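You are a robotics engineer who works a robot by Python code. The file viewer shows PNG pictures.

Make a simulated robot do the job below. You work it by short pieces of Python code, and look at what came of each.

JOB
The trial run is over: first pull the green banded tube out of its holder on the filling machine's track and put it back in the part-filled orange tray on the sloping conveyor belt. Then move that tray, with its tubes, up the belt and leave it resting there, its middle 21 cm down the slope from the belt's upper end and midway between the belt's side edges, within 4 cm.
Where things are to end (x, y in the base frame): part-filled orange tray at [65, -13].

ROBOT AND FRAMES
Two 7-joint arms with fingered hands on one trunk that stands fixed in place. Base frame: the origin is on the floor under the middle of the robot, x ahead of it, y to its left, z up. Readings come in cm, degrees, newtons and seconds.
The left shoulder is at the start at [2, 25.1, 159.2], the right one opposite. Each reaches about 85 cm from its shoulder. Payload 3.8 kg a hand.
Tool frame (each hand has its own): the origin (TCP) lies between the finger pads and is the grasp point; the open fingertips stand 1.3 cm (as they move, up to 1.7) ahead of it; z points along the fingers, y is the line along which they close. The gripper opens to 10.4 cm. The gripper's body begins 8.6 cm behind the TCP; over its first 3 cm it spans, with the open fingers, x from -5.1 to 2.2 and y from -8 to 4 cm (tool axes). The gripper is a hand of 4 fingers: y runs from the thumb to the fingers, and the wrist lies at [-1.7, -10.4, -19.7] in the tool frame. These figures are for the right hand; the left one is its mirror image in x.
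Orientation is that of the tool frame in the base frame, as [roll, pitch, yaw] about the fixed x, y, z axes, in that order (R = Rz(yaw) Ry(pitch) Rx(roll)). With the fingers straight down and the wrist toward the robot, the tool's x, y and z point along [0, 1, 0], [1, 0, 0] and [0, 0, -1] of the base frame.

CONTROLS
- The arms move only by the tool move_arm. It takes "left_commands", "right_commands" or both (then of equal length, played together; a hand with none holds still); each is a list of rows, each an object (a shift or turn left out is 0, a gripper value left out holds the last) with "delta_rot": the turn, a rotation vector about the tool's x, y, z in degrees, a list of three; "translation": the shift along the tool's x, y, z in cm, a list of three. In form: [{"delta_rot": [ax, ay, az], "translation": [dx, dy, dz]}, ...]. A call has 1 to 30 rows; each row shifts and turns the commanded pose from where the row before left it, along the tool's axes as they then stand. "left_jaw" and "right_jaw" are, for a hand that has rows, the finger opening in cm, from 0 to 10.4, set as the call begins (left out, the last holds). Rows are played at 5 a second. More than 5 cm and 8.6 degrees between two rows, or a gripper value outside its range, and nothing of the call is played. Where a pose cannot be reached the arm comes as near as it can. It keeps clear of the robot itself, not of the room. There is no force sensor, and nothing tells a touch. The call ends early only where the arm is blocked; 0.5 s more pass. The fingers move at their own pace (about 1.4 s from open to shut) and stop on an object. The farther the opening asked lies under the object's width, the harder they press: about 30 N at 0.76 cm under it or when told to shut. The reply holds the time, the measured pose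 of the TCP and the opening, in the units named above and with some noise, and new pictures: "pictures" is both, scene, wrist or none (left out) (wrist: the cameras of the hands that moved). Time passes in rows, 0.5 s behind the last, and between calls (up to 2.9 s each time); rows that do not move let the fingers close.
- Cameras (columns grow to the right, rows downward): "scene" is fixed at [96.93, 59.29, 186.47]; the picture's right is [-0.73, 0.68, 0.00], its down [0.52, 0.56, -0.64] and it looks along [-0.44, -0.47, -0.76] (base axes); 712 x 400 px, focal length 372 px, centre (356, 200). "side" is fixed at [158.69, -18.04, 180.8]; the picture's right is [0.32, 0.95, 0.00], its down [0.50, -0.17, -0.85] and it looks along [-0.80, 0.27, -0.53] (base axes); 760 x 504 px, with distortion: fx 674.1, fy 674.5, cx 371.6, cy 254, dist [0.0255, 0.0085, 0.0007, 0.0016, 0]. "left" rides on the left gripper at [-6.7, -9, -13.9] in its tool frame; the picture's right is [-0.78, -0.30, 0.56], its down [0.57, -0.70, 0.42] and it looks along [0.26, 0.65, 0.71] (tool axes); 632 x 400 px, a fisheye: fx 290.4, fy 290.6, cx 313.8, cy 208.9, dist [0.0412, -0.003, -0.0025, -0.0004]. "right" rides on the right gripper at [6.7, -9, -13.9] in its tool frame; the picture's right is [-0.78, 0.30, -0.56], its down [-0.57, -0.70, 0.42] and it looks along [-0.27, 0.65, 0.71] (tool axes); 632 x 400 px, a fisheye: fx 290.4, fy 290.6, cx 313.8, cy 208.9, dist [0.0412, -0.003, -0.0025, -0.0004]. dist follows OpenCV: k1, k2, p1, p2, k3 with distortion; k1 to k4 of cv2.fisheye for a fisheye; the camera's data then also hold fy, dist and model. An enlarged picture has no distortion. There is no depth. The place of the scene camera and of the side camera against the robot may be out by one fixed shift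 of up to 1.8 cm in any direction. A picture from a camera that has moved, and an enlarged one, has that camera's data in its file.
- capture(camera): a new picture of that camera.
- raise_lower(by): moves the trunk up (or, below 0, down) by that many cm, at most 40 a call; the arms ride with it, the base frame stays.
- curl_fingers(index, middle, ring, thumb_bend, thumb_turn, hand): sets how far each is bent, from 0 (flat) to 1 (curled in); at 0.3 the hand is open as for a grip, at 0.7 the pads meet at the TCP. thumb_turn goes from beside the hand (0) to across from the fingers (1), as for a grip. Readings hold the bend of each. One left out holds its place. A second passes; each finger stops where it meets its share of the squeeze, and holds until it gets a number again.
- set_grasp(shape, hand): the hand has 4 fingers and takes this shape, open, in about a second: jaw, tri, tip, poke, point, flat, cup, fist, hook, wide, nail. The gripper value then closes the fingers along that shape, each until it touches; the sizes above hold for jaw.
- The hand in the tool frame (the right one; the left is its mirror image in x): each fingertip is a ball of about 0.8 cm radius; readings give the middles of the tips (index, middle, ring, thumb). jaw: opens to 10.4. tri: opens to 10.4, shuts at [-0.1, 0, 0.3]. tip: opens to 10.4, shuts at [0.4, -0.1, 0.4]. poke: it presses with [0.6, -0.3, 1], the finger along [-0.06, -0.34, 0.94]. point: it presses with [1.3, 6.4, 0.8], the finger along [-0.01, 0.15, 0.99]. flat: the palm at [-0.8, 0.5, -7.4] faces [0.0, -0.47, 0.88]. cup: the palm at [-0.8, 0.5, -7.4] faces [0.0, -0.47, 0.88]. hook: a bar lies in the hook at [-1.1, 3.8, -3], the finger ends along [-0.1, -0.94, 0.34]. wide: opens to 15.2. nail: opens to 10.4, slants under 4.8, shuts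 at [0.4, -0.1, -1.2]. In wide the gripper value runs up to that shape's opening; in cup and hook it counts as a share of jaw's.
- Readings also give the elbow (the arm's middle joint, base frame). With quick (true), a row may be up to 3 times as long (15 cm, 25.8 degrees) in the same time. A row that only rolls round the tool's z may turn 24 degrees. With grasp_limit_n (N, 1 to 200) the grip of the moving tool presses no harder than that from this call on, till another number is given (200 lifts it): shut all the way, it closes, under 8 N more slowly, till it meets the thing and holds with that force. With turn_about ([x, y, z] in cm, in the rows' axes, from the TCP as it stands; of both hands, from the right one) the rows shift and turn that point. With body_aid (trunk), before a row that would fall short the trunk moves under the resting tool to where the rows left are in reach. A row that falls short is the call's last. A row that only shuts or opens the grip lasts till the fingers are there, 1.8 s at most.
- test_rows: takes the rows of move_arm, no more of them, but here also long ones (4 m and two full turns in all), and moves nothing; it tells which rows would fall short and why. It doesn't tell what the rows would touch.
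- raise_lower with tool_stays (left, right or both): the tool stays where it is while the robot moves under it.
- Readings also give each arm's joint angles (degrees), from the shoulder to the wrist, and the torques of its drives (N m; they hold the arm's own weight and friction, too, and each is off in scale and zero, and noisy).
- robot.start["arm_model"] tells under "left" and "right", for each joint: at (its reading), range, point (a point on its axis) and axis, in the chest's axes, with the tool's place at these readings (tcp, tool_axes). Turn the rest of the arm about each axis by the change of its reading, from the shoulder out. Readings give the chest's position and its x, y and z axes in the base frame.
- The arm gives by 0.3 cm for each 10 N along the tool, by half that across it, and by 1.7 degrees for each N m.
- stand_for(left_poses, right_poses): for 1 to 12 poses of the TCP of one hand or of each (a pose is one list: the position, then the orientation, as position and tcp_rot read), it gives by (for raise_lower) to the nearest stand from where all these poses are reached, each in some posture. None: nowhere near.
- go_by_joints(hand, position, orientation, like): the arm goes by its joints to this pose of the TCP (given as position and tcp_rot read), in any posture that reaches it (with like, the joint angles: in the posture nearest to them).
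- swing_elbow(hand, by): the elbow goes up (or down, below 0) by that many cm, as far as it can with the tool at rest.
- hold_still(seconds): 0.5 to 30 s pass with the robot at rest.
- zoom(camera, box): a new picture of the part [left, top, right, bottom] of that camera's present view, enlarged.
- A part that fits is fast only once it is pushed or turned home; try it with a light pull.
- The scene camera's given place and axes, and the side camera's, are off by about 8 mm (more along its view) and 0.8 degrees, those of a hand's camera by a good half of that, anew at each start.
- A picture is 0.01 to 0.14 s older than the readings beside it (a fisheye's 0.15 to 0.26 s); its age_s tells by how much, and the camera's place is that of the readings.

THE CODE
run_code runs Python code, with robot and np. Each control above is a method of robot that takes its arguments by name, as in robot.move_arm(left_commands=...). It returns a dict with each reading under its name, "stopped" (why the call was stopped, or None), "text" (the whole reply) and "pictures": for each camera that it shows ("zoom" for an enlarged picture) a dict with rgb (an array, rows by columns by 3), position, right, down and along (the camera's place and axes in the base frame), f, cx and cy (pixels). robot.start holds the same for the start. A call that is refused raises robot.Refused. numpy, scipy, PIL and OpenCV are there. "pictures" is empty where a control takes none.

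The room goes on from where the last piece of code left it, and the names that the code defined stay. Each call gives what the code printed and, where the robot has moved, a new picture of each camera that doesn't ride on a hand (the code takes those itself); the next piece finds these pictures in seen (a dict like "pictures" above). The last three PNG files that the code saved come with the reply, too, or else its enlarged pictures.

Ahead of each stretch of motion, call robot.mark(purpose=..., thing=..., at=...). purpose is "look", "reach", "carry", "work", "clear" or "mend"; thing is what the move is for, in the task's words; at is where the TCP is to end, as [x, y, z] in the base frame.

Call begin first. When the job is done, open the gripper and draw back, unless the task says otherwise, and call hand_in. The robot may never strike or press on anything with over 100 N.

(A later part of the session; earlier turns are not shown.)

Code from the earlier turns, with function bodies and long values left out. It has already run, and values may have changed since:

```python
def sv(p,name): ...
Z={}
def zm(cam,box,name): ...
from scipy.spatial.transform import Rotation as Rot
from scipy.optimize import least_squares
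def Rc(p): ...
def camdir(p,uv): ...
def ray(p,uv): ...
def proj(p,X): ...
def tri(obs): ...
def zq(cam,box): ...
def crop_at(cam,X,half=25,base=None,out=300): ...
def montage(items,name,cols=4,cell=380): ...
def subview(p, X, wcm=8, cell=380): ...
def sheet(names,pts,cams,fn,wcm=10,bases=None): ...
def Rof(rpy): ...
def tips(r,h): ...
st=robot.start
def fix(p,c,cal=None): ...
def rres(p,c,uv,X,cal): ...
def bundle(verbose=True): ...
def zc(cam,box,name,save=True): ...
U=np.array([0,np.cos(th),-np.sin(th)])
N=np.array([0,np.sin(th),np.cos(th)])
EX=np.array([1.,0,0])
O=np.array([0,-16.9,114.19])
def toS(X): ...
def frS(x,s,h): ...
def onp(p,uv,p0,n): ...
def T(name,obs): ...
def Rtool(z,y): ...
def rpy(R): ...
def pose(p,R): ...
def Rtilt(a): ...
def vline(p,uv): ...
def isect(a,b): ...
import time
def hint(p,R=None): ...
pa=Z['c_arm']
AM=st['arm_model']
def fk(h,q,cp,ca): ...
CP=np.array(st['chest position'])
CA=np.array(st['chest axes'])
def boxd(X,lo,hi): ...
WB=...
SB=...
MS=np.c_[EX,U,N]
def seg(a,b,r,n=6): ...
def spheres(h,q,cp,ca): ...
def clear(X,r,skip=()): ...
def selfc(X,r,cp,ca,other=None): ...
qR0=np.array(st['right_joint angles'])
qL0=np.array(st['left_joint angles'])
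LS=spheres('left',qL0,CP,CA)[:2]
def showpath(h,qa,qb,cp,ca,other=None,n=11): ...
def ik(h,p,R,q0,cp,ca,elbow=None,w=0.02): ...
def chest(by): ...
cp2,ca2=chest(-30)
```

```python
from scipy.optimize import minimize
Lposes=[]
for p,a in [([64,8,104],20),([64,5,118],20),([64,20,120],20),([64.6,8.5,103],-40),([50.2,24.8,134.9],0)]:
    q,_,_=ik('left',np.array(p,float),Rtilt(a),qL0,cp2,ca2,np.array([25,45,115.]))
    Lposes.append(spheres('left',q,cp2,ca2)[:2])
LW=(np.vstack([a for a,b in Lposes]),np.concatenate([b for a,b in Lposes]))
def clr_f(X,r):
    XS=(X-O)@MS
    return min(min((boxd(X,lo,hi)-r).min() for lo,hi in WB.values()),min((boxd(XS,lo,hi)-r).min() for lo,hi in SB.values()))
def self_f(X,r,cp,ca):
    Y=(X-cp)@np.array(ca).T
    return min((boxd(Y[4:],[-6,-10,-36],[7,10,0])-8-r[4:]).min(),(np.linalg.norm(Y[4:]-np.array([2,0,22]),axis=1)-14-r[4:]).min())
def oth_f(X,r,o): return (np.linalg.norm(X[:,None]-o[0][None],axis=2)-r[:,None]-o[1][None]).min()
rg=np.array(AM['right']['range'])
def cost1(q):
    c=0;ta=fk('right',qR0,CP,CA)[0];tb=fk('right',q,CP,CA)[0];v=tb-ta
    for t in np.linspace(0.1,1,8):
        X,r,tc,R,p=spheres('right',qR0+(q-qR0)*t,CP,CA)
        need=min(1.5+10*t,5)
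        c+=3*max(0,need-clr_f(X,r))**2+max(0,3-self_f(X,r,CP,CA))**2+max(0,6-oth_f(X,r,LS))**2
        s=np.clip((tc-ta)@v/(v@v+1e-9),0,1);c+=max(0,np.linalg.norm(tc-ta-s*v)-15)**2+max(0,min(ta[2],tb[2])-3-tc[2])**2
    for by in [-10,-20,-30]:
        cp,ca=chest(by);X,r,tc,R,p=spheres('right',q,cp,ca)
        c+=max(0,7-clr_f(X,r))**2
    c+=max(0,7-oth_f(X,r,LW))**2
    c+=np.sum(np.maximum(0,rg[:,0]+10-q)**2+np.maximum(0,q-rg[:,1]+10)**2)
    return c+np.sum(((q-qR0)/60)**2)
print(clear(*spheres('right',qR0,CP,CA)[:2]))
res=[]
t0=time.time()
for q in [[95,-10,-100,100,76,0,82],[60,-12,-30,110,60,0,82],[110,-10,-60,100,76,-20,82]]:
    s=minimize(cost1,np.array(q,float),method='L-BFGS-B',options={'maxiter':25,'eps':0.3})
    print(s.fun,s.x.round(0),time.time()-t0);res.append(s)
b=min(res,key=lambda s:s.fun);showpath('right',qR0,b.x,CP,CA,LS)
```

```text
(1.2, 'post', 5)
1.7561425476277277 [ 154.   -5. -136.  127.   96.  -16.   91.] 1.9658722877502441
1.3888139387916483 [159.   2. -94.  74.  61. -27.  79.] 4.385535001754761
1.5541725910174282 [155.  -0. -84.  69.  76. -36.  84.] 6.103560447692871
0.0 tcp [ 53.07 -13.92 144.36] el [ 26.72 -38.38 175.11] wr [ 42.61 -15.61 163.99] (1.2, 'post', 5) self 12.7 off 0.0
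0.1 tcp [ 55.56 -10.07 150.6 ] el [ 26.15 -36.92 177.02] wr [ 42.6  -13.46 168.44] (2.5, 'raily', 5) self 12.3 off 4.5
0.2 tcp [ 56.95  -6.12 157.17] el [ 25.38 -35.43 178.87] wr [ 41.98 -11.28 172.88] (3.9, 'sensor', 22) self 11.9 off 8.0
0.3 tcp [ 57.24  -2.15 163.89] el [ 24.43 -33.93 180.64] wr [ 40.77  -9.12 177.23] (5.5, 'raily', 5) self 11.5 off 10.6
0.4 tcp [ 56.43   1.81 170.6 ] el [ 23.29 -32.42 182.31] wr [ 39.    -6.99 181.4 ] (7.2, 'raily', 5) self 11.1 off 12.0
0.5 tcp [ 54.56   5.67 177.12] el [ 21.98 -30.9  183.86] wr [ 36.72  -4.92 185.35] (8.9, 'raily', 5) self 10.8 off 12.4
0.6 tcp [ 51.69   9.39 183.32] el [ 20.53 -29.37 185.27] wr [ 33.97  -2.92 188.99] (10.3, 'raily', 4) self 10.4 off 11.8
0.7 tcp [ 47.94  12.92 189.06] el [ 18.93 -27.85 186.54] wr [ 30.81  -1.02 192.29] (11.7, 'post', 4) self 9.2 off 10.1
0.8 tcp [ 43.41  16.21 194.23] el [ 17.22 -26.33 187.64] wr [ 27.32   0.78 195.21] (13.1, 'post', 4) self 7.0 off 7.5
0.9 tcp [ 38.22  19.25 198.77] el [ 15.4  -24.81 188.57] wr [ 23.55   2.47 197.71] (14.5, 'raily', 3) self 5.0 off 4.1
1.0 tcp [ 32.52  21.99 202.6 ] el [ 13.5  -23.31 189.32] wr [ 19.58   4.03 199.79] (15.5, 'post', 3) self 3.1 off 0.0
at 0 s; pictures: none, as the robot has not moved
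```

```python
def segcost(qa,qb,first):
    c=0;ta=fk('right',qa,CP,CA)[0];tb=fk('right',qb,CP,CA)[0];v=tb-ta
    for t in np.linspace(0.1,1,8):
        X,r,tc,R,p=spheres('right',qa+(qb-qa)*t,CP,CA)
        need=min(1.3+9*t,6) if first else 6
        c+=3*max(0,need-clr_f(X,r))**2+max(0,4-self_f(X,r,CP,CA))**2+max(0,8-oth_f(X,r,LS))**2
        s=np.clip((tc-ta)@v/(v@v+1e-9),0,1);c+=max(0,np.linalg.norm(tc-ta-s*v)-12)**2+max(0,min(ta[2],tb[2])-2-tc[2])**2
    return c+np.sum(((qb-qa)/70)**2)+np.sum(np.maximum(0,rg[:,0]+9-qb)**2+np.maximum(0,qb-rg[:,1]+9)**2)+(np.linalg.norm(v)/12)**2
def cost2(x):
    q1,q2=x[:7],x[7:]
    c=segcost(qR0,q1,True)+segcost(q1,q2,False)
    for by in [-10,-20,-31]:
        cp,ca=chest(by);X,r,tc,R,p=spheres('right',q2,cp,ca)
        c+=max(0,8-clr_f(X,r))**2
    c+=max(0,8-oth_f(X,r,LW))**2
    p=fk('right',q2,CP,CA)[2]
    c+=0.1*max(0,p[3][2]-138)**2
    return c
res=[]
for x in [[115,-8,-100,80,76,-50,82, 50,-3,-10,120,30,-60,30],[120,-8,-60,70,60,-40,70, 55,-5,-5,120,76,0,82],[120,-8,-60,70,60,-40,70, 45,0,0,125,0,-60,0]]:
    s=minimize(cost2,np.array(x,float),method='L-BFGS-B',options={'maxiter':60,'eps':0.2})
    print(s.fun,s.x.round(0));res.append(s)
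b=min(res,key=lambda s:s.fun);qR1,qR2=b.x[:7],b.x[7:]
showpath('right',qR0,qR1,CP,CA,LS);showpath('right',qR1,qR2,CP,CA,LS)
X,r,tc,R,p=spheres('right',qR2,cp2,ca2);print(tc,rpy(R),R,clear(X,r),oth_f(X,r,LW))
```

```text
101.09046275090282 [140.   1. -86.  75.  73. -52.  80.  46.  -7.  -4. 120.  28. -64.  28.]
33.62159549180379 [ 135.   -8.  -55.   55.   59. -106.   63.   50.   -8.  -11.  125.   34.  -40.   61.]
28.833562906764328 [142.   2. -86.  85.  75. -95.  55.  50.  -9.  -8. 125.  -6. -60.   0.]
0.0 tcp [ 53.07 -13.92 144.36] el [ 26.72 -38.38 175.11] wr [ 42.61 -15.61 163.99] (1.2, 'post', 5) self 12.7 off 0.0
0.1 tcp [ 54.1  -11.92 148.36] el [ 26.68 -36.88 176.3 ] wr [ 42.29 -13.03 167.26] (1.9, 'raily', 5) self 12.2 off 2.1
0.2 tcp [ 54.6   -9.85 152.39] el [ 26.52 -35.37 177.46] wr [ 41.55 -10.47 170.48] (2.6, 'post', 5) self 11.7 off 3.8
0.3 tcp [ 54.59  -7.76 156.37] el [ 26.26 -33.84 178.58] wr [ 40.42  -7.98 173.61] (3.6, 'post', 5) self 11.2 off 4.9
0.4 tcp [ 54.08  -5.69 160.24] el [ 25.88 -32.31 179.65] wr [ 38.93  -5.57 176.63] (4.7, 'raily', 5) self 10.7 off 5.5
0.5 tcp [ 53.1   -3.66 163.95] el [ 25.41 -30.77 180.66] wr [ 37.1   -3.27 179.5 ] (5.8, 'post', 5) self 10.3 off 5.7
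0.6 tcp [ 51.7   -1.72 167.44] el [ 24.84 -29.23 181.6 ] wr [ 34.98  -1.11 182.2 ] (7.0, 'post', 5) self 9.8 off 5.3
0.7 tcp [ 49.92   0.11 170.67] el [ 24.18 -27.7  182.48] wr [ 32.6    0.91 184.72] (8.2, 'post', 5) self 9.3 off 4.6
0.8 tcp [ 47.8    1.8  173.62] el [ 23.44 -26.18 183.28] wr [ 30.     2.76 187.03] (9.4, 'raily', 4) self 8.1 off 3.4
0.9 tcp [ 45.41   3.34 176.25] el [ 22.63 -24.67 184.01] wr [ 27.23   4.43 189.14] (10.4, 'raily', 4) self 6.0 off 1.8
1.0 tcp [ 42.8    4.72 178.57] el [ 21.75 -23.18 184.65] wr [ 24.33   5.92 191.04] (11.4, 'raily', 4) self 4.1 off 0.0
0.0 tcp [ 42.8    4.72 178.57] el [ 21.75 -23.18 184.65] wr [ 24.33   5.92 191.04] (11.4, 'raily', 4) self 4.1 off 0.0
0.1 tcp [ 42.52   9.13 176.15] el [ 25.25 -22.65 181.44] wr [ 24.17   6.38 188.55] (9.5, 'raily', 4) self 4.1 off 5.0
0.2 tcp [ 41.59  12.87 175.  ] el [ 28.24 -22.17 177.74] wr [ 23.95   6.   186.8 ] (7.6, 'post', 5) self 4.0 off 9.0
0.3 tcp [ 40.54  15.55 175.23] el [ 30.66 -21.75 173.63] wr [ 23.97   4.82 185.63] (6.4, 'raily', 5) self 3.8 off 11.6
0.4 tcp [ 39.93  16.8  176.69] el [ 32.45 -21.37 169.19] wr [ 24.47   2.88 184.77] (6.0, 'raily', 5) self 3.8 off 12.6
0.5 tcp [ 40.26  16.27 178.93] el [ 33.57 -21.05 164.51] wr [ 25.52   0.27 183.88] (6.2, 'post', 5) self 4.6 off 11.8
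0.6 tcp [ 41.82  13.78 181.28] el [ 33.98 -20.76 159.69] wr [ 27.06  -2.9  182.66] (6.4, 'post', 5) self 4.8 off 9.5
0.7 tcp [ 44.59   9.24 182.92] el [ 33.66 -20.51 154.82] wr [ 28.91  -6.5  180.82] (6.6, 'post', 5) self 4.5 off 6.5
0.8 tcp [ 48.13   2.79 183.05] el [ 32.59 -20.28 150.02] wr [ 30.8  -10.4  178.19] (6.8, 'post', 5) self 4.0 off 6.0
0.9 tcp [ 51.68  -5.28 181.14] el [ 30.78 -20.08 145.39] wr [ 32.38 -14.45 174.72] (7.1, 'post', 5) self 3.2 off 4.3
1.0 tcp [ 54.27 -14.47 177.03] el [ 28.25 -19.89 141.06] wr [ 33.31 -18.49 170.51] (7.6, 'post', 5) self 2.2 off 0.0
[ 57.95 -14.47 143.16] [104.89   0.58  96.1 ] [[-0.11  0.25  0.96]
 [ 0.99  0.04  0.1 ]
 [-0.01  0.97 -0.26]] (7.2, 'post', 5) 7.742134847929544
at 0 s; pictures: none, as the robot has not moved
```

```python
WB['post']=([25.6,-38.8,0],[30.3,-34.1,166.2]);WB['railx']=([25.6,-38.8,159.5],[270,-34.1,166.2]);WB['raily']=([25.6,-140,159.5],[30.3,-34.1,166.2])
def head_f(X,r,cp): return (np.linalg.norm(X[10:]-cp-np.array([2,0,22]),axis=1)-14-r[10:]).min()
def segcost(qa,qb,first):
    c=0;ta=fk('right',qa,CP,CA)[0];tb=fk('right',qb,CP,CA)[0];v=tb-ta;prev=ta;L=0
    for t in np.linspace(0.1,1,8):
        X,r,tc,R,p=spheres('right',qa+(qb-qa)*t,CP,CA)
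        need=min(1.5+9*t,6) if first else 6
        c+=3*max(0,need-clr_f(X,r))**2+max(0,2.5-self_f(X,r,CP,CA))**2+max(0,8-oth_f(X,r,LS))**2+0.3*max(0,12-head_f(X,r,CP))**2
        s=np.clip((tc-ta)@v/(v@v+1e-9),0,1);c+=max(0,np.linalg.norm(tc-ta-s*v)-10)**2+max(0,min(ta[2],tb[2])-2-tc[2])**2
        L+=np.linalg.norm(tc-prev);prev=tc
    return c+np.sum(((qb-qa)/70)**2)+np.sum(np.maximum(0,rg[:,0]+9-qb)**2+np.maximum(0,qb-rg[:,1]+9)**2)+(L/12)**2
def cost2(x):
    q1,q2=x[:7],x[7:]
    c=segcost(qR0,q1,True)+segcost(q1,q2,False)
    for by in [-10,-20,-31]:
        cp,ca=chest(by);X,r,tc,R,p=spheres('right',q2,cp,ca)
        c+=max(0,7.5-clr_f(X,r))**2
    c+=max(0,7-oth_f(X,r,LW))**2
    p=fk('right',q2,CP,CA)[2]
    c+=0.05*max(0,p[3][2]-138)**2
    return c
res=[]
for x in [[125,-8,-86,50,40,-60,55, 45,-8,-8,120,-6,-60,0],[125,-8,-70,50,50,-60,55, 50,-8,-8,115,10,-70,20],[120,-10,-100,60,70,-60,70, 55,-9,0,115,0,-70,0]]:
    s=minimize(cost2,np.array(x,float),method='L-BFGS-B',options={'maxiter':80,'eps':0.1})
    print(s.fun,s.x.round(0));res.append(s)
b=min(res,key=lambda s:s.fun);qR1,qR2=b.x[:7],b.x[7:]
showpath('right',qR0,qR1,CP,CA,LS);showpath('right',qR1,qR2,CP,CA,LS)
X,r,tc,R,p=spheres('right',qR2,cp2,ca2);print(tc,rpy(R),R,clear(X,r),oth_f(X,r,LW))
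```

```text
33.01674194607473 [ 122.  -14.  -48.   40.   42. -104.   34.   50.   -6.  -23.  134.  -20.  -68.   -8.]
33.22837861788876 [ 123.  -14.  -49.   38.   50. -103.   40.   50.   -6.  -16.  135.   -9.  -73.    1.]
34.96389154207051 [ 122.  -14.  -40.   40.   39. -105.   44.   50.   -6.  -17.  132.  -10.  -48.   -1.]
0.0 tcp [ 53.07 -13.92 144.36] el [ 26.72 -38.38 175.11] wr [ 42.61 -15.61 163.99] (1.5, 'railx', 10) self 12.7 off 0.0
0.1 tcp [ 56.66 -10.34 150.72] el [ 27.44 -35.95 175.8 ] wr [ 43.44 -11.72 168.64] (2.1, 'post', 5) self 11.8 off 3.6
0.2 tcp [ 58.9  -6.8 157.3] el [ 27.98 -33.49 176.38] wr [ 43.45  -8.08 173.35] (2.2, 'sensor', 22) self 10.9 off 5.9
0.3 tcp [ 59.91  -3.63 163.7 ] el [ 28.34 -31.02 176.86] wr [ 42.81  -4.88 177.99] (3.5, 'raily', 5) self 9.9 off 6.9
0.4 tcp [ 59.94  -1.07 169.57] el [ 28.53 -28.58 177.22] wr [ 41.74  -2.26 182.42] (4.6, 'post', 5) self 9.0 off 7.0
0.5 tcp [ 59.3    0.79 174.56] el [ 28.56 -26.17 177.48] wr [ 40.49  -0.28 186.51] (5.9, 'post', 5) self 8.0 off 6.3
0.6 tcp [ 58.27   1.99 178.43] el [ 28.45 -23.81 177.63] wr [ 39.3    1.09 190.15] (7.3, 'post', 5) self 7.1 off 5.3
0.7 tcp [ 57.07   2.67 181.02] el [ 28.2  -21.52 177.68] wr [ 38.39   1.93 193.2 ] (8.7, 'post', 5) self 6.1 off 4.2
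0.8 tcp [ 55.8    3.04 182.25] el [ 27.83 -19.3  177.64] wr [ 37.92   2.4  195.58] (10.1, 'post', 5) self 5.2 off 3.2
0.9 tcp [ 54.47   3.34 182.16] el [ 27.36 -17.16 177.5 ] wr [ 37.98   2.7  197.18] (11.4, 'post', 4) self 4.2 off 2.0
1.0 tcp [ 52.97   3.73 180.89] el [ 26.8  -15.1  177.28] wr [ 38.56   3.05 197.92] (12.5, 'post', 4) self 3.3 off 0.0
0.0 tcp [ 52.97   3.73 180.89] el [ 26.8  -15.1  177.28] wr [ 38.56   3.05 197.92] (12.5, 'post', 4) self 3.3 off 0.0
0.1 tcp [ 54.67   5.49 178.93] el [ 28.99 -15.63 174.15] wr [ 38.96   3.7  194.67] (11.4, 'raily', 4) self 3.1 off 3.1
0.2 tcp [ 55.79   6.95 177.45] el [ 30.78 -16.15 170.74] wr [ 38.86   3.68 191.61] (10.5, 'raily', 5) self 3.1 off 5.5
0.3 tcp [ 56.4    7.89 176.5 ] el [ 32.13 -16.69 167.12] wr [ 38.38   3.02 188.73] (9.9, 'raily', 5) self 3.1 off 7.0
0.4 tcp [ 56.55   8.11 176.05] el [ 33.03 -17.23 163.33] wr [ 37.61   1.75 185.99] (9.4, 'post', 5) self 3.2 off 7.4
0.5 tcp [ 56.31   7.43 176.02] el [ 33.44 -17.78 159.44] wr [ 36.59  -0.06 183.33] (9.0, 'raily', 5) self 3.4 off 7.0
0.6 tcp [ 55.69   5.72 176.28] el [ 33.35 -18.33 155.51] wr [ 35.34  -2.3  180.69] (8.6, 'post', 5) self 3.5 off 5.7
0.7 tcp [ 54.69   2.92 176.64] el [ 32.77 -18.88 151.61] wr [ 33.83  -4.88 178.01] (8.2, 'post', 5) self 3.5 off 4.5
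0.8 tcp [ 53.21  -0.92 176.93] el [ 31.69 -19.44 147.79] wr [ 32.01  -7.69 175.28] (8.0, 'post', 5) self 3.3 off 3.1
0.9 tcp [ 51.13  -5.68 176.99] el [ 30.13 -20.01 144.12] wr [ 29.83 -10.59 172.5 ] (7.8, 'post', 5) self 2.9 off 1.7
1.0 tcp [ 48.3  -11.14 176.73] el [ 28.1  -20.58 140.67] wr [ 27.25 -13.47 169.71] (7.6, 'post', 6) self 2.5 off 0.0
[ 51.98 -11.13 143.29] [101.22  19.1   86.39] [[ 0.06  0.21  0.97]
 [ 0.94  0.31 -0.13]
 [-0.33  0.93 -0.18]] (7.4, 'post', 5) 6.902933413838544
at 0 s; pictures: none, as the robot has not moved
```

```python
def cost3(x):
    q1,q2=x[:7],x[7:]
    c=cost2(x)
    for qa,qb in((qR0,q1),(q1,q2)):
        for t in (0.5,1):
            tc,R,p=fk('right',qa+(qb-qa)*t,CP,CA);c+=0.05*max(0,p[5][2]-174)**2
    return c
res=[]
for x in [[120,-10,-115,50,70,-50,75, 50,-6,-16,128,-9,-73,1],[120,-12,-100,40,60,-60,55, 50,-6,-8,125,10,-70,20],[120,-10,-120,40,110,-40,40, 50,-6,-10,125,30,-60,20]]:
    s=minimize(cost3,np.array(x,float),method='L-BFGS-B',options={'maxiter':80,'eps':0.1})
    print(s.fun,s.x.round(0));res.append(s)
b=min(res,key=lambda s:s.fun);qR1,qR2=b.x[:7],b.x[7:]
showpath('right',qR0,qR1,CP,CA,LS);showpath('right',qR1,qR2,CP,CA,LS)
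X,r,tc,R,p=spheres('right',qR2,cp2,ca2);print(tc,rpy(R),R,clear(X,r),oth_f(X,r,LW))
```

```text
36.88735245402597 [ 125.  -14.  -98.   66.   78. -106.   44.   47.   -5.  -23.  122.  -43. -106.   -9.]
49.4006668177046 [121. -14. -84.  62.  56. -96.  44.  48.  -6. -18. 127. -22. -57.  11.]
52.45132877310305 [122. -14. -83.  59.  72. -72.  30.  68.  -6. -35. 111.  -7. -33.  19.]
0.0 tcp [ 53.07 -13.92 144.36] el [ 26.72 -38.38 175.11] wr [ 42.61 -15.61 163.99] (1.5, 'railx', 10) self 12.7 off 0.0
0.1 tcp [ 54.53 -12.59 146.62] el [ 27.44 -36.07 175.72] wr [ 43.22 -12.65 165.86] (2.0, 'post', 5) self 11.9 off 2.1
0.2 tcp [ 55.52 -11.01 148.93] el [ 28.02 -33.7  176.22] wr [ 43.5   -9.58 167.67] (2.5, 'raily', 5) self 11.0 off 3.7
0.3 tcp [ 56.03  -9.22 151.2 ] el [ 28.44 -31.29 176.61] wr [ 43.46  -6.45 169.42] (3.2, 'post', 5) self 10.0 off 4.9
0.4 tcp [ 56.07  -7.3  153.36] el [ 28.71 -28.84 176.89] wr [ 43.1   -3.28 171.07] (4.3, 'sensor', 22) self 9.1 off 5.6
0.5 tcp [ 55.64  -5.29 155.37] el [ 28.83 -26.39 177.07] wr [ 42.45  -0.14 172.62] (5.6, 'raily', 5) self 8.1 off 5.8
0.6 tcp [ 54.77  -3.26 157.18] el [ 28.79 -23.93 177.14] wr [ 41.54   2.95 174.04] (7.0, 'raily', 5) self 7.1 off 5.5
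0.7 tcp [ 53.48  -1.25 158.76] el [ 28.6  -21.48 177.1 ] wr [ 40.39   5.94 175.34] (8.5, 'raily', 5) self 6.0 off 4.7
0.8 tcp [ 51.82   0.68 160.11] el [ 28.26 -19.07 176.96] wr [ 39.04   8.82 176.49] (10.0, 'raily', 5) self 5.0 off 3.5
0.9 tcp [ 49.81   2.52 161.22] el [ 27.76 -16.69 176.72] wr [ 37.53  11.57 177.5 ] (11.4, 'post', 4) self 3.9 off 1.9
1.0 tcp [ 47.51   4.21 162.11] el [ 27.13 -14.37 176.38] wr [ 35.89  14.15 178.35] (12.7, 'raily', 4) self 2.8 off 0.0
0.0 tcp [ 47.51   4.21 162.11] el [ 27.13 -14.37 176.38] wr [ 35.89  14.15 178.35] (12.7, 'raily', 4) self 2.8 off 0.0
0.1 tcp [ 47.75   6.38 159.91] el [ 29.19 -14.82 173.23] wr [ 34.39  14.51 175.83] (11.7, 'raily', 4) self 2.7 off 3.1
0.2 tcp [ 47.83   8.5  158.8 ] el [ 30.86 -15.33 169.83] wr [ 32.87  14.17 174.35] (11.0, 'raily', 4) self 2.6 off 5.4
0.3 tcp [ 47.96  10.09 158.76] el [ 32.12 -15.88 166.22] wr [ 31.64  13.07 173.69] (10.4, 'raily', 4) self 2.6 off 6.8
0.4 tcp [ 48.39  10.64 159.66] el [ 32.94 -16.49 162.45] wr [ 30.93  11.22 173.53] (9.9, 'raily', 4) self 2.8 off 6.9
0.5 tcp [ 49.28   9.65 161.09] el [ 33.28 -17.14 158.56] wr [ 30.79   8.64 173.53] (9.4, 'post', 4) self 3.1 off 5.8
0.6 tcp [ 50.61   6.79 162.5 ] el [ 33.13 -17.83 154.61] wr [ 31.17   5.39 173.36] (9.0, 'post', 5) self 3.3 off 4.0
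0.7 tcp [ 52.08   1.91 163.26] el [ 32.46 -18.57 150.66] wr [ 31.89   1.58 172.76] (8.5, 'post', 5) self 3.3 off 4.5
0.8 tcp [ 53.13  -4.82 162.88] el [ 31.27 -19.35 146.78] wr [ 32.69  -2.66 171.56] (8.1, 'post', 5) self 3.1 off 4.9
0.9 tcp [ 53.03 -12.96 161.09] el [ 29.55 -20.16 143.04] wr [ 33.29  -7.15 169.71] (7.7, 'sensor', 22) self 2.8 off 3.6
1.0 tcp [ 51.03 -21.79 158.03] el [ 27.32 -20.99 139.51] wr [ 33.39 -11.74 167.29] (7.4, 'post', 6) self 2.4 off 0.0
[ 53.39 -21.78 124.44] [147.56  27.92  70.06] [[ 0.3   0.88  0.37]
 [ 0.83 -0.05 -0.55]
 [-0.47  0.47 -0.75]] (7.2, 'post', 6) 6.64634581045505
at 0 s; pictures: none, as the robot has not moved
```

```python
qR1=np.array([121,-11,-98,66,70,-92,48.]);qR2=np.array([50,-6,-15,124,-14,-78,0.])
showpath('right',qR0,qR1,CP,CA,LS);showpath('right',qR1,qR2,CP,CA,LS)
for by in [0,-10,-20,-30]:
    cp,ca=chest(by);X,r,tc,R,p=spheres('right',qR2,cp,ca);print(by,tc,rpy(R),p[3],clear(X,r),oth_f(X,r,LW))
```

```text
0.0 tcp [ 53.07 -13.92 144.36] el [ 26.72 -38.38 175.11] wr [ 42.61 -15.61 163.99] (1.5, 'railx', 10) self 12.7 off 0.0
0.1 tcp [ 54.74 -12.31 146.42] el [ 27.51 -36.24 175.5 ] wr [ 43.31 -12.86 165.58] (1.9, 'raily', 6) self 11.9 off 1.8
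0.2 tcp [ 56.03 -10.46 148.5 ] el [ 28.18 -34.04 175.79] wr [ 43.74 -10.02 167.12] (2.1, 'raily', 5) self 11.1 off 3.1
0.3 tcp [ 56.94  -8.44 150.56] el [ 28.72 -31.81 175.98] wr [ 43.89  -7.11 168.61] (2.6, 'post', 5) self 10.2 off 4.1
0.4 tcp [ 57.46  -6.29 152.53] el [ 29.13 -29.55 176.07] wr [ 43.78  -4.18 170.03] (3.5, 'raily', 5) self 9.3 off 4.6
0.5 tcp [ 57.59  -4.08 154.37] el [ 29.41 -27.27 176.07] wr [ 43.43  -1.27 171.38] (4.6, 'raily', 5) self 8.4 off 4.7
0.6 tcp [ 57.36  -1.85 156.05] el [ 29.55 -24.99 175.98] wr [ 42.85   1.59 172.64] (5.8, 'raily', 5) self 7.4 off 4.4
0.7 tcp [ 56.79   0.34 157.52] el [ 29.56 -22.72 175.81] wr [ 42.08   4.37 173.81] (7.1, 'post', 5) self 6.4 off 3.8
0.8 tcp [ 55.9    2.46 158.78] el [ 29.42 -20.46 175.55] wr [ 41.14   7.05 174.87] (8.5, 'raily', 5) self 5.4 off 2.8
0.9 tcp [ 54.72   4.48 159.81] el [ 29.16 -18.24 175.22] wr [ 40.06   9.6  175.83] (9.9, 'raily', 5) self 4.4 off 1.6
1.0 tcp [ 53.28   6.36 160.6 ] el [ 28.75 -16.05 174.82] wr [ 38.88  12.03 176.67] (11.3, 'raily', 4) self 3.4 off 0.0
0.0 tcp [ 53.28   6.36 160.6 ] el [ 28.75 -16.05 174.82] wr [ 38.88  12.03 176.67] (11.3, 'raily', 4) self 3.4 off 0.0
0.1 tcp [ 51.56  10.32 158.3 ] el [ 30.38 -16.3  171.8 ] wr [ 36.65  12.79 174.72] (10.5, 'raily', 5) self 3.2 off 4.9
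0.2 tcp [ 49.71  13.81 157.58] el [ 31.68 -16.61 168.61] wr [ 34.53  12.69 173.9 ] (10.0, 'raily', 5) self 3.1 off 8.8
0.3 tcp [ 48.14  16.44 158.4 ] el [ 32.64 -16.97 165.28] wr [ 32.84  11.66 173.92] (9.6, 'post', 5) self 3.1 off 11.5
0.4 tcp [ 47.24  17.78 160.51] el [ 33.23 -17.4  161.84] wr [ 31.79   9.69 174.42] (9.3, 'raily', 5) self 3.2 off 12.9
0.5 tcp [ 47.31  17.44 163.46] el [ 33.45 -17.88 158.31] wr [ 31.42   6.84 175.01] (8.9, 'post', 5) self 3.4 off 12.9
0.6 tcp [ 48.41  15.1  166.63] el [ 33.27 -18.42 154.72] wr [ 31.64   3.21 175.31] (8.5, 'post', 5) self 3.5 off 11.7
0.7 tcp [ 50.36  10.63 169.31] el [ 32.67 -19.   151.13] wr [ 32.24  -1.05 175.05] (8.2, 'post', 5) self 3.5 off 10.1
0.8 tcp [ 52.69   4.07 170.86] el [ 31.64 -19.62 147.57] wr [ 32.91  -5.76 174.04] (7.9, 'post', 5) self 3.4 off 8.7
0.9 tcp [ 54.67  -4.31 170.83] el [ 30.16 -20.27 144.1 ] wr [ 33.34 -10.7  172.25] (7.6, 'post', 5) self 3.1 off 5.3
1.0 tcp [ 55.47 -14.01 169.09] el [ 28.24 -20.95 140.77] wr [ 33.22 -15.65 169.78] (7.2, 'sensor', 22) self 2.7 off 0.0
0 [ 55.44 -14.   169.22] [118.96   8.9   90.12] [ 28.29 -20.94 140.83] (7.3, 'sensor', 22) 22.952097342621308
-10 [ 56.53 -14.   157.87] [120.38   8.9   90.34] [ 28.68 -20.94 130.16] (6.1, 'sensor', 22) 15.744829396621114
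-20 [ 57.58 -14.   146.52] [121.8    8.89  90.56] [ 29.06 -20.94 119.49] (6.7, 'sensor', 22) 9.243160694810182
-30 [ 58.59 -14.   135.16] [123.22   8.87  90.78] [ 29.43 -20.94 108.84] (7.1, 'post', 5) 4.623394923690783
at 0 s; pictures: none, as the robot has not moved
```

```python
robot.mark(purpose='reach',thing='green banded tube',at=[69,52,102.2])
cur=robot.set_grasp(shape='tri',hand='left')
print(cur['text'])
def rows_to(pa,Ra,wps,step=4.0,ang=7.0,ease=True,n=None):
    # smooth path through waypoints [(p,R)...]; returns rows in tool axes
    from scipy.spatial.transform import Slerp
    from scipy.interpolate import PchipInterpolator
    ps=[np.array(pa,float)]+[np.array(p,float) for p,R in wps];Rs=[Ra]+[R for p,R in wps]
    d=[max(np.linalg.norm(ps[i+1]-ps[i])/step,np.degrees(Rot.from_matrix(Rs[i].T@Rs[i+1]).magnitude())/ang,1e-3) for i in range(len(wps))]
    s=np.r_[0,np.cumsum(d)];tot=s[-1]
    pi=PchipInterpolator(s,np.array(ps));sl=Slerp(s,Rot.from_matrix(np.array(Rs)))
    n=n or int(np.ceil(tot))+(2 if ease else 0)
    w=np.ones(n)
    if ease and n>=4: w[0]=w[-1]=0.35;w[1]=w[-2]=0.75
    ss=np.clip(np.cumsum(w)/w.sum()*tot,0,tot)
    rows=[];p,R=ps[0],Ra;path=[]
    for x in ss:
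        p2=pi(x);R2=sl(x).as_matrix()
        rows.append({'translation':[float(v) for v in R.T@(p2-p)],'delta_rot':[float(v) for v in Rot.from_matrix(R.T@R2).as_rotvec(degrees=True)]})
        p,R=p2,R2;path.append((p,R))
    return rows,path
def lp(r): return np.array(r['left_position']),Rof(r['left_tcp_rot'])
rows,path=rows_to(*lp(cur),[([68,45.5,143],Rtilt(30))])
print(len(rows),robot.test_rows(left_commands=rows)['text'])
```

```text
t: 0.9
left_position: [50.23, 24.64, 134.77]
left_tcp_rot: [-179.8, 0.0, 89.9]
left_grip_width: 10.39
left_shape: tri
left_bend: [0.3, 0.3, 0.92, 0.3, 0.98]
left_fingertips: [[-1.24, 5.91, 0.3], [1.06, 6.0, 0.36], [2.99, -0.86, -4.82], [0.01, -6.1, 0.11]]
left_joint angles: [41.4, 42.4, -35.7, 116.4, 36.3, -91.8, 43.4]
left_joint torques: [11.55, 2.76, 3.72, 1.15, -0.25, 0.64, 0.14]
left_elbow: [20.43, 45.52, 142.14]
right_position: [53.55, -13.91, 144.1]
right_tcp_rot: [-179.9, -0.1, 90.0]
right_grip_width: 10.34
right_shape: jaw
right_bend: [0.3, 0.3, 0.3, 0.3, 0.98]
right_fingertips: [[1.18, 5.9, 0.32], [-1.16, 5.99, 0.36], [-3.54, 5.86, -0.01], [0.03, -5.98, 0.06]]
right_joint angles: [126.4, 28.5, -128.7, 106.0, 76.7, -53.0, 82.2]
right_joint torques: [11.61, -0.81, 5.24, -2.38, -0.89, 0.15, 0.05]
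right_elbow: [26.63, -38.12, 174.87]
trunk travel left (down, up): [-74.2, 1.4]
chest position: [0.35, 0.05, 159.06]
chest axes: [[1.0, 0.0, -0.0025], [0.0, 1.0, -0.0004], [0.0025, 0.0004, 1.0]]
10 every row is in reach
left fingertips at the last pose, as now bent (base frame): [[73.7, 44.7, 142.4], [73.8, 46.7, 143.5], [67.0, 45.8, 148.9], [61.8, 45.6, 143.2]]
at 1 s; pictures: scene, side
```

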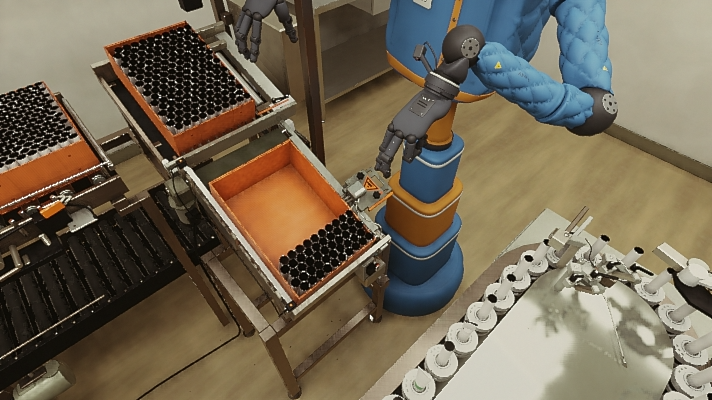

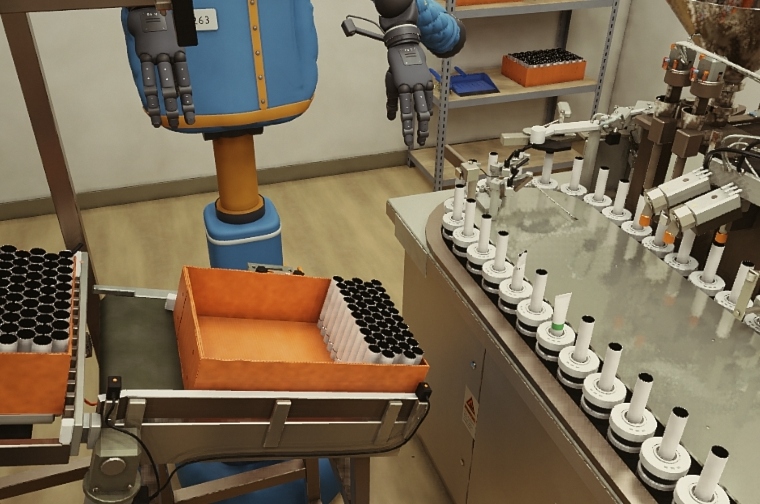

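```python
qR1=np.array([122,-12,-72,52,56,-100,40.]);qR2=np.array([50,-6,-19,130,-18,-74,-5.])
for qa,qb in((qR0,qR1),(qR1,qR2)):
    showpath('right',qa,qb,CP,CA,LS)
    print([round(oth_f(*spheres('right',qa+(qb-qa)*t,CP,CA)[:2],LS),1) for t in np.linspace(0,1,11)])
for by in [0,-10,-20,-30]:
    cp,ca=chest(by);X,r,tc,R,p=spheres('right',qR2,cp,ca);print(by,tc,rpy(R),p[3],clear(X,r),oth_f(X,r,LW))
```

```text
0.0 tcp [ 53.07 -13.92 144.36] el [ 26.72 -38.38 175.11] wr [ 42.61 -15.61 163.99] (1.5, 'railx', 10) self 12.7 off 0.0
0.1 tcp [ 55.8  -11.37 148.66] el [ 27.46 -36.11 175.66] wr [ 43.42 -12.28 167.2 ] (2.0, 'post', 5) self 11.9 off 2.8
0.2 tcp [ 57.72  -8.65 153.06] el [ 28.05 -33.81 176.11] wr [ 43.72  -8.98 170.43] (2.3, 'sensor', 22) self 11.0 off 4.7
0.3 tcp [ 58.85  -5.91 157.38] el [ 28.49 -31.48 176.46] wr [ 43.55  -5.8  173.61] (3.0, 'sensor', 22) self 10.1 off 5.9
0.4 tcp [ 59.28  -3.31 161.45] el [ 28.79 -29.14 176.71] wr [ 43.    -2.82 176.7 ] (4.1, 'raily', 5) self 9.2 off 6.4
0.5 tcp [ 59.1   -0.95 165.12] el [ 28.94 -26.8  176.86] wr [ 42.18  -0.13 179.64] (5.3, 'raily', 5) self 8.2 off 6.2
0.6 tcp [ 58.44   1.11 168.28] el [ 28.95 -24.48 176.93] wr [ 41.19   2.25 182.39] (6.5, 'post', 5) self 7.3 off 5.6
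0.7 tcp [ 57.4    2.84 170.82] el [ 28.82 -22.19 176.9 ] wr [ 40.15   4.31 184.89] (7.9, 'post', 5) self 6.3 off 4.6
0.8 tcp [ 56.09   4.28 172.69] el [ 28.55 -19.95 176.79] wr [ 39.15   6.05 187.1 ] (9.3, 'post', 5) self 5.3 off 3.3
0.9 tcp [ 54.57   5.45 173.85] el [ 28.17 -17.76 176.6 ] wr [ 38.29   7.52 188.96] (10.7, 'post', 5) self 4.4 off 1.8
1.0 tcp [ 52.88   6.41 174.32] el [ 27.66 -15.63 176.33] wr [ 37.63   8.79 190.43] (11.9, 'post', 4) self 3.4 off 0.0
[np.float64(21.4), np.float64(20.0), np.float64(19.2), np.float64(19.2), np.float64(19.8), np.float64(19.6), np.float64(19.8), np.float64(20.5), np.float64(21.2), np.float64(22.0), np.float64(22.7)]
0.0 tcp [ 52.88   6.41 174.32] el [ 27.66 -15.63 176.33] wr [ 37.63   8.79 190.43] (11.9, 'post', 4) self 3.4 off 0.0
0.1 tcp [ 53.18   8.96 171.74] el [ 29.61 -16.05 173.25] wr [ 37.19   9.24 187.3 ] (10.9, 'post', 5) self 3.2 off 3.6
0.2 tcp [ 53.07  11.13 170.14] el [ 31.19 -16.49 169.93] wr [ 36.42   8.91 184.83] (10.1, 'post', 5) self 3.2 off 6.3
0.3 tcp [ 52.75  12.61 169.54] el [ 32.38 -16.96 166.42] wr [ 35.54   7.8  182.9 ] (9.6, 'post', 5) self 3.2 off 7.8
0.4 tcp [ 52.44  13.11 169.83] el [ 33.15 -17.45 162.77] wr [ 34.72   5.95 181.33] (9.2, 'post', 5) self 3.3 off 8.1
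0.5 tcp [ 52.33  12.35 170.78] el [ 33.48 -17.96 159.02] wr [ 34.02   3.43 179.92] (8.9, 'raily', 5) self 3.5 off 6.9
0.6 tcp [ 52.46  10.12 172.06] el [ 33.35 -18.49 155.22] wr [ 33.44   0.35 178.45] (8.5, 'post', 5) self 3.6 off 4.4
0.7 tcp [ 52.76   6.34 173.28] el [ 32.76 -19.03 151.44] wr [ 32.87  -3.15 176.78] (8.1, 'post', 5) self 3.6 off 1.0
0.8 tcp [ 52.99   1.05 174.05] el [ 31.69 -19.6  147.72] wr [ 32.16  -6.91 174.8 ] (7.9, 'post', 5) self 3.4 off 0.4
0.9 tcp [ 52.79  -5.54 174.1 ] el [ 30.16 -20.17 144.14] wr [ 31.16 -10.76 172.51] (7.7, 'post', 5) self 3.0 off 0.7
1.0 tcp [ 51.71 -13.07 173.3 ] el [ 28.18 -20.76 140.74] wr [ 29.7  -14.51 169.95] (7.5, 'post', 6) self 2.6 off 0.0
[np.float64(22.7), np.float64(19.4), np.float64(17.4), np.float64(16.4), np.float64(16.3), np.float64(16.9), np.float64(18.0), np.float64(19.7), np.float64(21.9), np.float64(23.4), np.float64(25.7)]
0 [ 51.68 -13.06 173.42] [107.68  15.06  86.84] [ 28.23 -20.75 140.8 ] (7.5, 'post', 6) 22.866482122237116
-10 [ 52.87 -13.06 162.17] [109.13  15.13  87.22] [ 28.63 -20.75 130.13] (7.5, 'post', 6) 18.694427891359553
-20 [ 54.02 -13.06 150.9 ] [110.58  15.2   87.6 ] [ 29.01 -20.75 119.46] (7.4, 'post', 5) 10.707782335868092
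-30 [ 55.14 -13.06 139.63] [112.03  15.25  87.98] [ 29.37 -20.75 108.81] (7.3, 'post', 5) 6.228905690239611
at 1 s; pictures: none, as the robot has not moved
```

```python
print(onp('c_ul2',(172,28),[0,0,157.6],[0,0,1]))
qR1=np.array([124,-12,-78,64,58,-103,42.])
for qa,qb in((qR0,qR1),(qR1,qR2)):
    showpath('right',qa,qb,CP,CA,LS)
    print([round(float(oth_f(*spheres('right',qa+(qb-qa)*t,CP,CA)[:2],LS)),1) for t in np.linspace(0,1,11)])
    print([round(float(head_f(*spheres('right',qa+(qb-qa)*t,CP,CA)[:2],CP)),1) for t in np.linspace(0,1,11)])
    print([round(float((boxd(spheres('right',qa+(qb-qa)*t,CP,CA)[0],*WB['sensor'])-spheres('right',qa,CP,CA)[1]).min()),1) for t in np.linspace(0,1,11)])
```

```text
[ 67.61 -11.26 157.6 ]
0.0 tcp [ 53.07 -13.92 144.36] el [ 26.72 -38.38 175.11] wr [ 42.61 -15.61 163.99] (1.5, 'railx', 10) self 12.7 off 0.0
0.1 tcp [ 55.1  -11.54 148.01] el [ 27.41 -36.13 175.73] wr [ 43.01 -12.24 166.75] (2.1, 'raily', 5) self 11.9 off 2.5
0.2 tcp [ 56.49  -8.95 151.75] el [ 27.95 -33.84 176.24] wr [ 42.94  -8.86 169.48] (2.5, 'raily', 5) self 11.0 off 4.4
0.3 tcp [ 57.24  -6.27 155.44] el [ 28.35 -31.51 176.66] wr [ 42.45  -5.53 172.14] (3.2, 'post', 5) self 10.1 off 5.7
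0.4 tcp [ 57.36  -3.6  158.98] el [ 28.6  -29.17 176.98] wr [ 41.59  -2.33 174.72] (4.2, 'post', 5) self 9.2 off 6.3
0.5 tcp [ 56.93  -1.06 162.26] el [ 28.71 -26.83 177.21] wr [ 40.43   0.68 177.18] (5.4, 'post', 5) self 8.3 off 6.3
0.6 tcp [ 56.02   1.3  165.19] el [ 28.67 -24.5  177.34] wr [ 39.03   3.47 179.5 ] (6.8, 'raily', 5) self 7.3 off 5.8
0.7 tcp [ 54.7    3.41 167.72] el [ 28.5  -22.2  177.37] wr [ 37.49   6.   181.67] (8.1, 'post', 5) self 6.4 off 4.9
0.8 tcp [ 53.07   5.25 169.78] el [ 28.19 -19.93 177.32] wr [ 35.86   8.27 183.66] (9.6, 'raily', 5) self 5.4 off 3.6
0.9 tcp [ 51.19   6.82 171.36] el [ 27.75 -17.71 177.18] wr [ 34.24  10.29 185.46] (11.0, 'raily', 4) self 4.4 off 1.9
1.0 tcp [ 49.12   8.13 172.46] el [ 27.2  -15.55 176.96] wr [ 32.69  12.07 187.04] (12.2, 'raily', 4) self 3.4 off 0.0
[21.4, 19.7, 18.4, 17.6, 17.4, 17.0, 16.5, 16.4, 16.8, 17.5, 18.3]
[25.0, 23.3, 21.6, 19.8, 18.1, 16.3, 14.6, 13.0, 11.5, 10.1, 8.7]
[9.8, 6.0, 3.8, 3.9, 6.2, 8.9, 11.6, 14.3, 16.7, 19.1, 21.3]
0.0 tcp [ 49.12   8.13 172.46] el [ 27.2  -15.55 176.96] wr [ 32.69  12.07 187.04] (12.2, 'raily', 4) self 3.4 off 0.0
0.1 tcp [ 49.15  10.81 170.25] el [ 29.25 -15.95 173.87] wr [ 32.08  11.82 184.59] (11.1, 'post', 4) self 3.3 off 3.5
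0.2 tcp [ 48.85  13.04 169.08] el [ 30.93 -16.39 170.53] wr [ 31.37  10.89 182.79] (10.3, 'raily', 5) self 3.2 off 6.0
0.3 tcp [ 48.47  14.53 168.95] el [ 32.21 -16.85 166.98] wr [ 30.78   9.27 181.48] (9.7, 'post', 5) self 3.1 off 7.3
0.4 tcp [ 48.29  14.96 169.72] el [ 33.06 -17.34 163.28] wr [ 30.41   7.   180.45] (9.3, 'post', 5) self 3.2 off 7.4
0.5 tcp [ 48.5   14.04 171.1 ] el [ 33.46 -17.86 159.46] wr [ 30.31   4.16 179.45] (8.9, 'post', 5) self 3.4 off 6.1
0.6 tcp [ 49.17  11.58 172.7 ] el [ 33.38 -18.4  155.59] wr [ 30.42   0.85 178.29] (8.6, 'post', 5) self 3.6 off 3.5
0.7 tcp [ 50.19   7.49 174.06] el [ 32.81 -18.96 151.71] wr [ 30.59  -2.82 176.8 ] (8.2, 'post', 5) self 3.6 off 1.9
0.8 tcp [ 51.26   1.85 174.77] el [ 31.75 -19.54 147.91] wr [ 30.66  -6.71 174.9 ] (7.9, 'post', 5) self 3.4 off 2.5
0.9 tcp [ 51.95  -5.13 174.55] el [ 30.21 -20.14 144.23] wr [ 30.42 -10.66 172.59] (7.7, 'post', 5) self 3.0 off 2.0
1.0 tcp [ 51.71 -13.07 173.3 ] el [ 28.18 -20.76 140.74] wr [ 29.7  -14.51 169.95] (7.5, 'post', 6) self 2.6 off 0.0
[18.3, 16.4, 15.4, 14.4, 14.5, 15.8, 18.3, 19.9, 22.1, 23.6, 25.7]
[8.7, 9.8, 10.4, 10.4, 10.1, 9.6, 9.5, 10.0, 11.0, 12.5, 14.2]
[21.3, 24.5, 27.4, 29.3, 28.6, 28.2, 26.3, 22.6, 17.5, 12.9, 12.0]
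at 1 s; pictures: none, as the robot has not moved
```

```python
t1,R1,_=fk('right',qR1,CP,CA);t2,R2,_=fk('right',qR2,CP,CA)
robot.mark(purpose='clear',thing='right arm off the conveyor frame before the trunk is lowered',at=[float(v) for v in t2])
cur=robot.go_by_joints(hand='right',position=[float(v) for v in t1],orientation=[float(v) for v in rpy(R1)],like=[float(v) for v in qR1])
print(cur['text'])
```

```text
t: 3.0
left_position: [50.27, 24.64, 134.8]
left_tcp_rot: [-179.8, 0.1, 89.9]
left_grip_width: 10.38
left_shape: tri
left_bend: [0.3, 0.3, 0.95, 0.3, 0.98]
left_fingertips: [[-1.24, 5.91, 0.3], [1.06, 6.0, 0.36], [2.99, -0.71, -5.49], [0.01, -6.1, 0.11]]
left_joint angles: [41.7, 42.2, -35.7, 116.4, 36.3, -92.1, 43.4]
left_joint torques: [10.99, 2.6, 3.97, 1.46, -0.22, 0.7, 0.16]
left_elbow: [20.07, 45.42, 142.0]
right_position: [49.32, 8.38, 172.34]
right_tcp_rot: [163.8, 29.9, 99.5]
right_grip_width: 10.36
right_shape: jaw
right_bend: [0.3, 0.3, 0.3, 0.3, 0.98]
right_fingertips: [[1.18, 5.9, 0.32], [-1.16, 5.99, 0.36], [-3.5, 6.03, 0.06], [0.03, -5.98, 0.06]]
right_joint angles: [132.0, -10.6, -88.9, 64.9, 71.3, -96.0, 45.9]
right_joint torques: [9.91, 5.64, 3.03, -2.38, -1.42, 0.27, 0.17]
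right_elbow: [25.07, -16.44, 180.0]
trunk travel left (down, up): [-74.2, 1.4]
chest position: [0.45, 0.14, 159.03]
chest axes: [[1.0, 0.0, -0.0025], [0.0, 1.0, -0.0012], [0.0025, 0.0012, 1.0]]
at 3 s; pictures: scene, side
```

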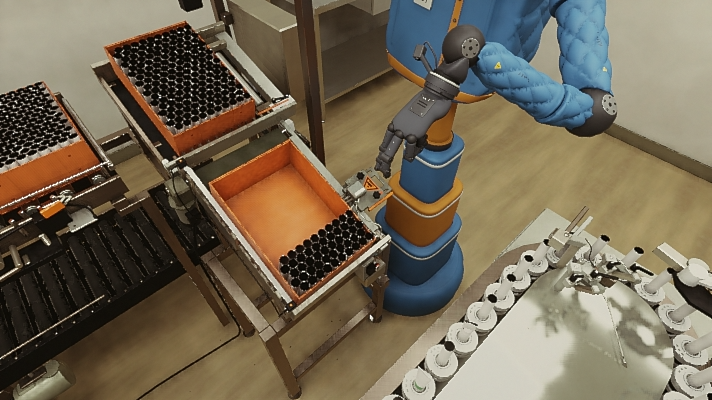

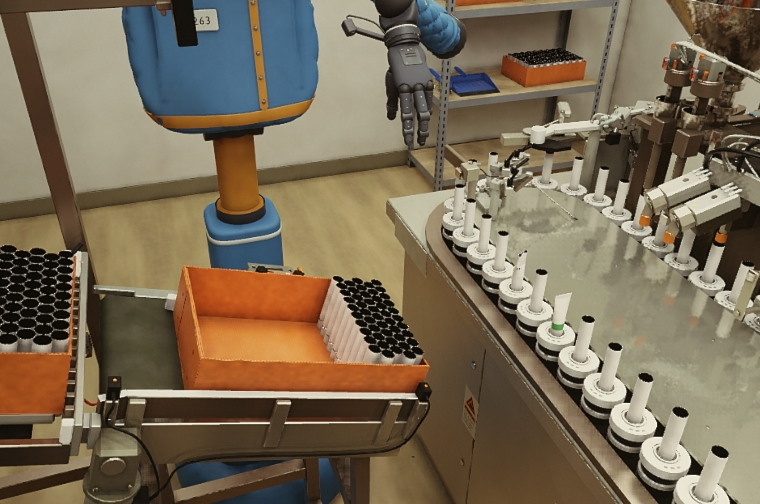

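```python
def state(r):
    global CP,CA,qL,qR
    CP=np.array(r['chest position']);CA=np.array(r['chest axes']);qL=np.array(r['left_joint angles']);qR=np.array(r['right_joint angles'])
state(cur)
def rp(r): return np.array(r['right_position']),Rof(r['right_tcp_rot'])
Lposes=[]
for p,a in [([64,8,104],20),([64,5,119],20),([64,20,120],25),([66,35,118],30),([64.6,8.5,103],-40),([64,15,114],0)]:
    q,_,_=ik('left',np.array(p,float),Rtilt(a),qL0,cp2,ca2,np.array([25,45,115.]))
    Lposes.append(spheres('left',q,cp2,ca2)[:2])
LW=(np.vstack([a for a,b in Lposes]),np.concatenate([b for a,b in Lposes]))
X,r,tc,R,p=spheres('right',qR,CP,CA);print(tc,p[5],oth_f(*spheres('right',qR,cp2,ca2)[:2],LW))
for q in [[132,-10.6,-88.9,65,35,-80,45.9],[132,-10.6,-88.9,65,25,-75,45.9],[134,-9,-80,60,25,-75,45.9],[134,-8,-75,60,25,-70,45.9]]:
    q=np.array(q);X,r,tc,R,p=spheres('right',q,CP,CA)
    X2,r2,tc2,_,p2=spheres('right',q,cp2,ca2)
    d=p[5]-p[1];L=np.linalg.norm(d);al=np.arccos((32.35**2+L*L-29.9**2)/(2*32.35*L))
    print(q,tc,rpy(R),'wr',p[5],'ymin %.1f'%(p[1][1]+32.35*np.sin(np.arcsin(d[1]/L)-al)),'after',tc2,clear(X2,r2),round(oth_f(X2,r2,LW),1),round(head_f(X,r,CP),1),np.degrees(Rot.from_matrix(rp(cur)[1].T@R).magnitude()))
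```

```text
[ 48.85   8.07 172.66] [ 32.43  11.94 187.26] -1.9317084230139976
[132.  -10.6 -88.9  65.   35.  -80.   45.9] [ 54.67  10.86 186.27] [118.02  34.56  83.63] wr [ 32.4   11.96 187.23] ymin -16.1 after [ 58.92  10.73 152.41] (10.5, 'post', 5) 5.3 7.4 39.78625540359602
[132.  -10.6 -88.9  65.   25.  -75.   45.9] [ 54.5   12.09 190.32] [104.95  35.79  79.14] wr [ 32.4   11.96 187.23] ymin -16.1 after [ 59.04  11.97 156.47] (10.5, 'post', 5) 7.6 7.4 50.82446265109523
[134.   -9.  -80.   60.   25.  -75.   45.9] [ 53.08   9.3  196.79] [107.07  25.1   81.34] wr [ 30.98   9.32 193.69] ymin -17.3 after [ 58.08   9.17 163.01] (10.0, 'post', 5) 14.3 7.2 50.94528803762977
[134.   -8.  -75.   60.   25.  -70.   45.9] [ 51.73  10.61 199.36] [106.3   22.18  88.23] wr [ 29.85   8.02 195.82] ymin -18.2 after [ 56.91  10.47 165.67] (9.6, 'post', 5) 16.8 7.2 53.94149349691991
at 3 s; pictures: none, as the robot has not moved
```

```python
tR,RR,_=fk('right',np.array([133,-10,-85,63,28,-77,46.]),CP,CA)
rowsL,pathL=rows_to(*lp(cur),[([68.5,45.5,143],Rtilt(30))],n=10)
rowsR,pathR=rows_to(*rp(cur),[(tR,RR)],n=10)
t=robot.test_rows(left_commands=rowsL,right_commands=rowsR)['text'];print(t)
if 'every row' in t and 'short' not in t:
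    robot.mark(purpose='reach',thing='green banded tube',at=[69,52,102.2])
    cur=robot.move_arm(left_commands=rowsL,right_commands=rowsR,left_jaw=4.0);print(cur['text']);state(cur)
```

```text
every row is in reach
left fingertips at the last pose, as now bent (base frame): [[74.2, 44.7, 142.4], [74.3, 46.7, 143.5], [67.6, 45.4, 149.5], [62.3, 45.6, 143.2]]
right fingertips at the last pose, as now bent (base frame): [[56.4, 13.9, 196.2], [56.2, 12.0, 197.4], [55.5, 10.1, 198.8], [51.2, 7.9, 187.2]]
t: 6.2
left_position: [68.27, 45.5, 143.25]
left_tcp_rot: [180.0, -30.2, 90.2]
left_grip_width: 3.94
left_shape: tri
left_bend: [0.55, 0.55, 0.95, 0.54, 1.0]
left_fingertips: [[-0.87, 2.72, 0.42], [1.06, 2.67, 0.41], [2.99, -0.71, -5.49], [0.06, -2.8, 0.32]]
left_joint angles: [72.1, 34.3, -46.1, 60.1, 25.1, -77.2, 2.1]
left_joint torques: [17.09, 0.97, 2.6, 1.54, -0.3, 0.74, 0.16]
left_elbow: [29.13, 41.41, 152.46]
right_position: [53.54, 10.52, 192.19]
right_tcp_rot: [109.4, 30.8, 81.0]
right_grip_width: 10.36
right_shape: jaw
right_bend: [0.3, 0.3, 0.3, 0.3, 0.98]
right_fingertips: [[1.18, 5.9, 0.32], [-1.16, 5.99, 0.36], [-3.5, 6.03, 0.06], [0.03, -5.98, 0.06]]
right_joint angles: [139.6, -8.8, -93.7, 65.5, 36.3, -75.1, 51.9]
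right_joint torques: [9.5, 5.94, 3.08, -3.79, -1.49, 0.1, -0.01]
right_elbow: [22.31, -17.38, 183.13]
left joints allow a turn about the tool's z of: [40.0, -70.0]
right joints allow a turn about the tool's z of: [40.0, -70.0]
trunk travel left (down, up): [-74.2, 1.4]
chest position: [0.48, 0.09, 159.16]
chest axes: [[1.0, 0.0, -0.0026], [0.0, 1.0, -0.0013], [0.0026, 0.0013, 1.0]]
at 6 s; pictures: scene, side
```

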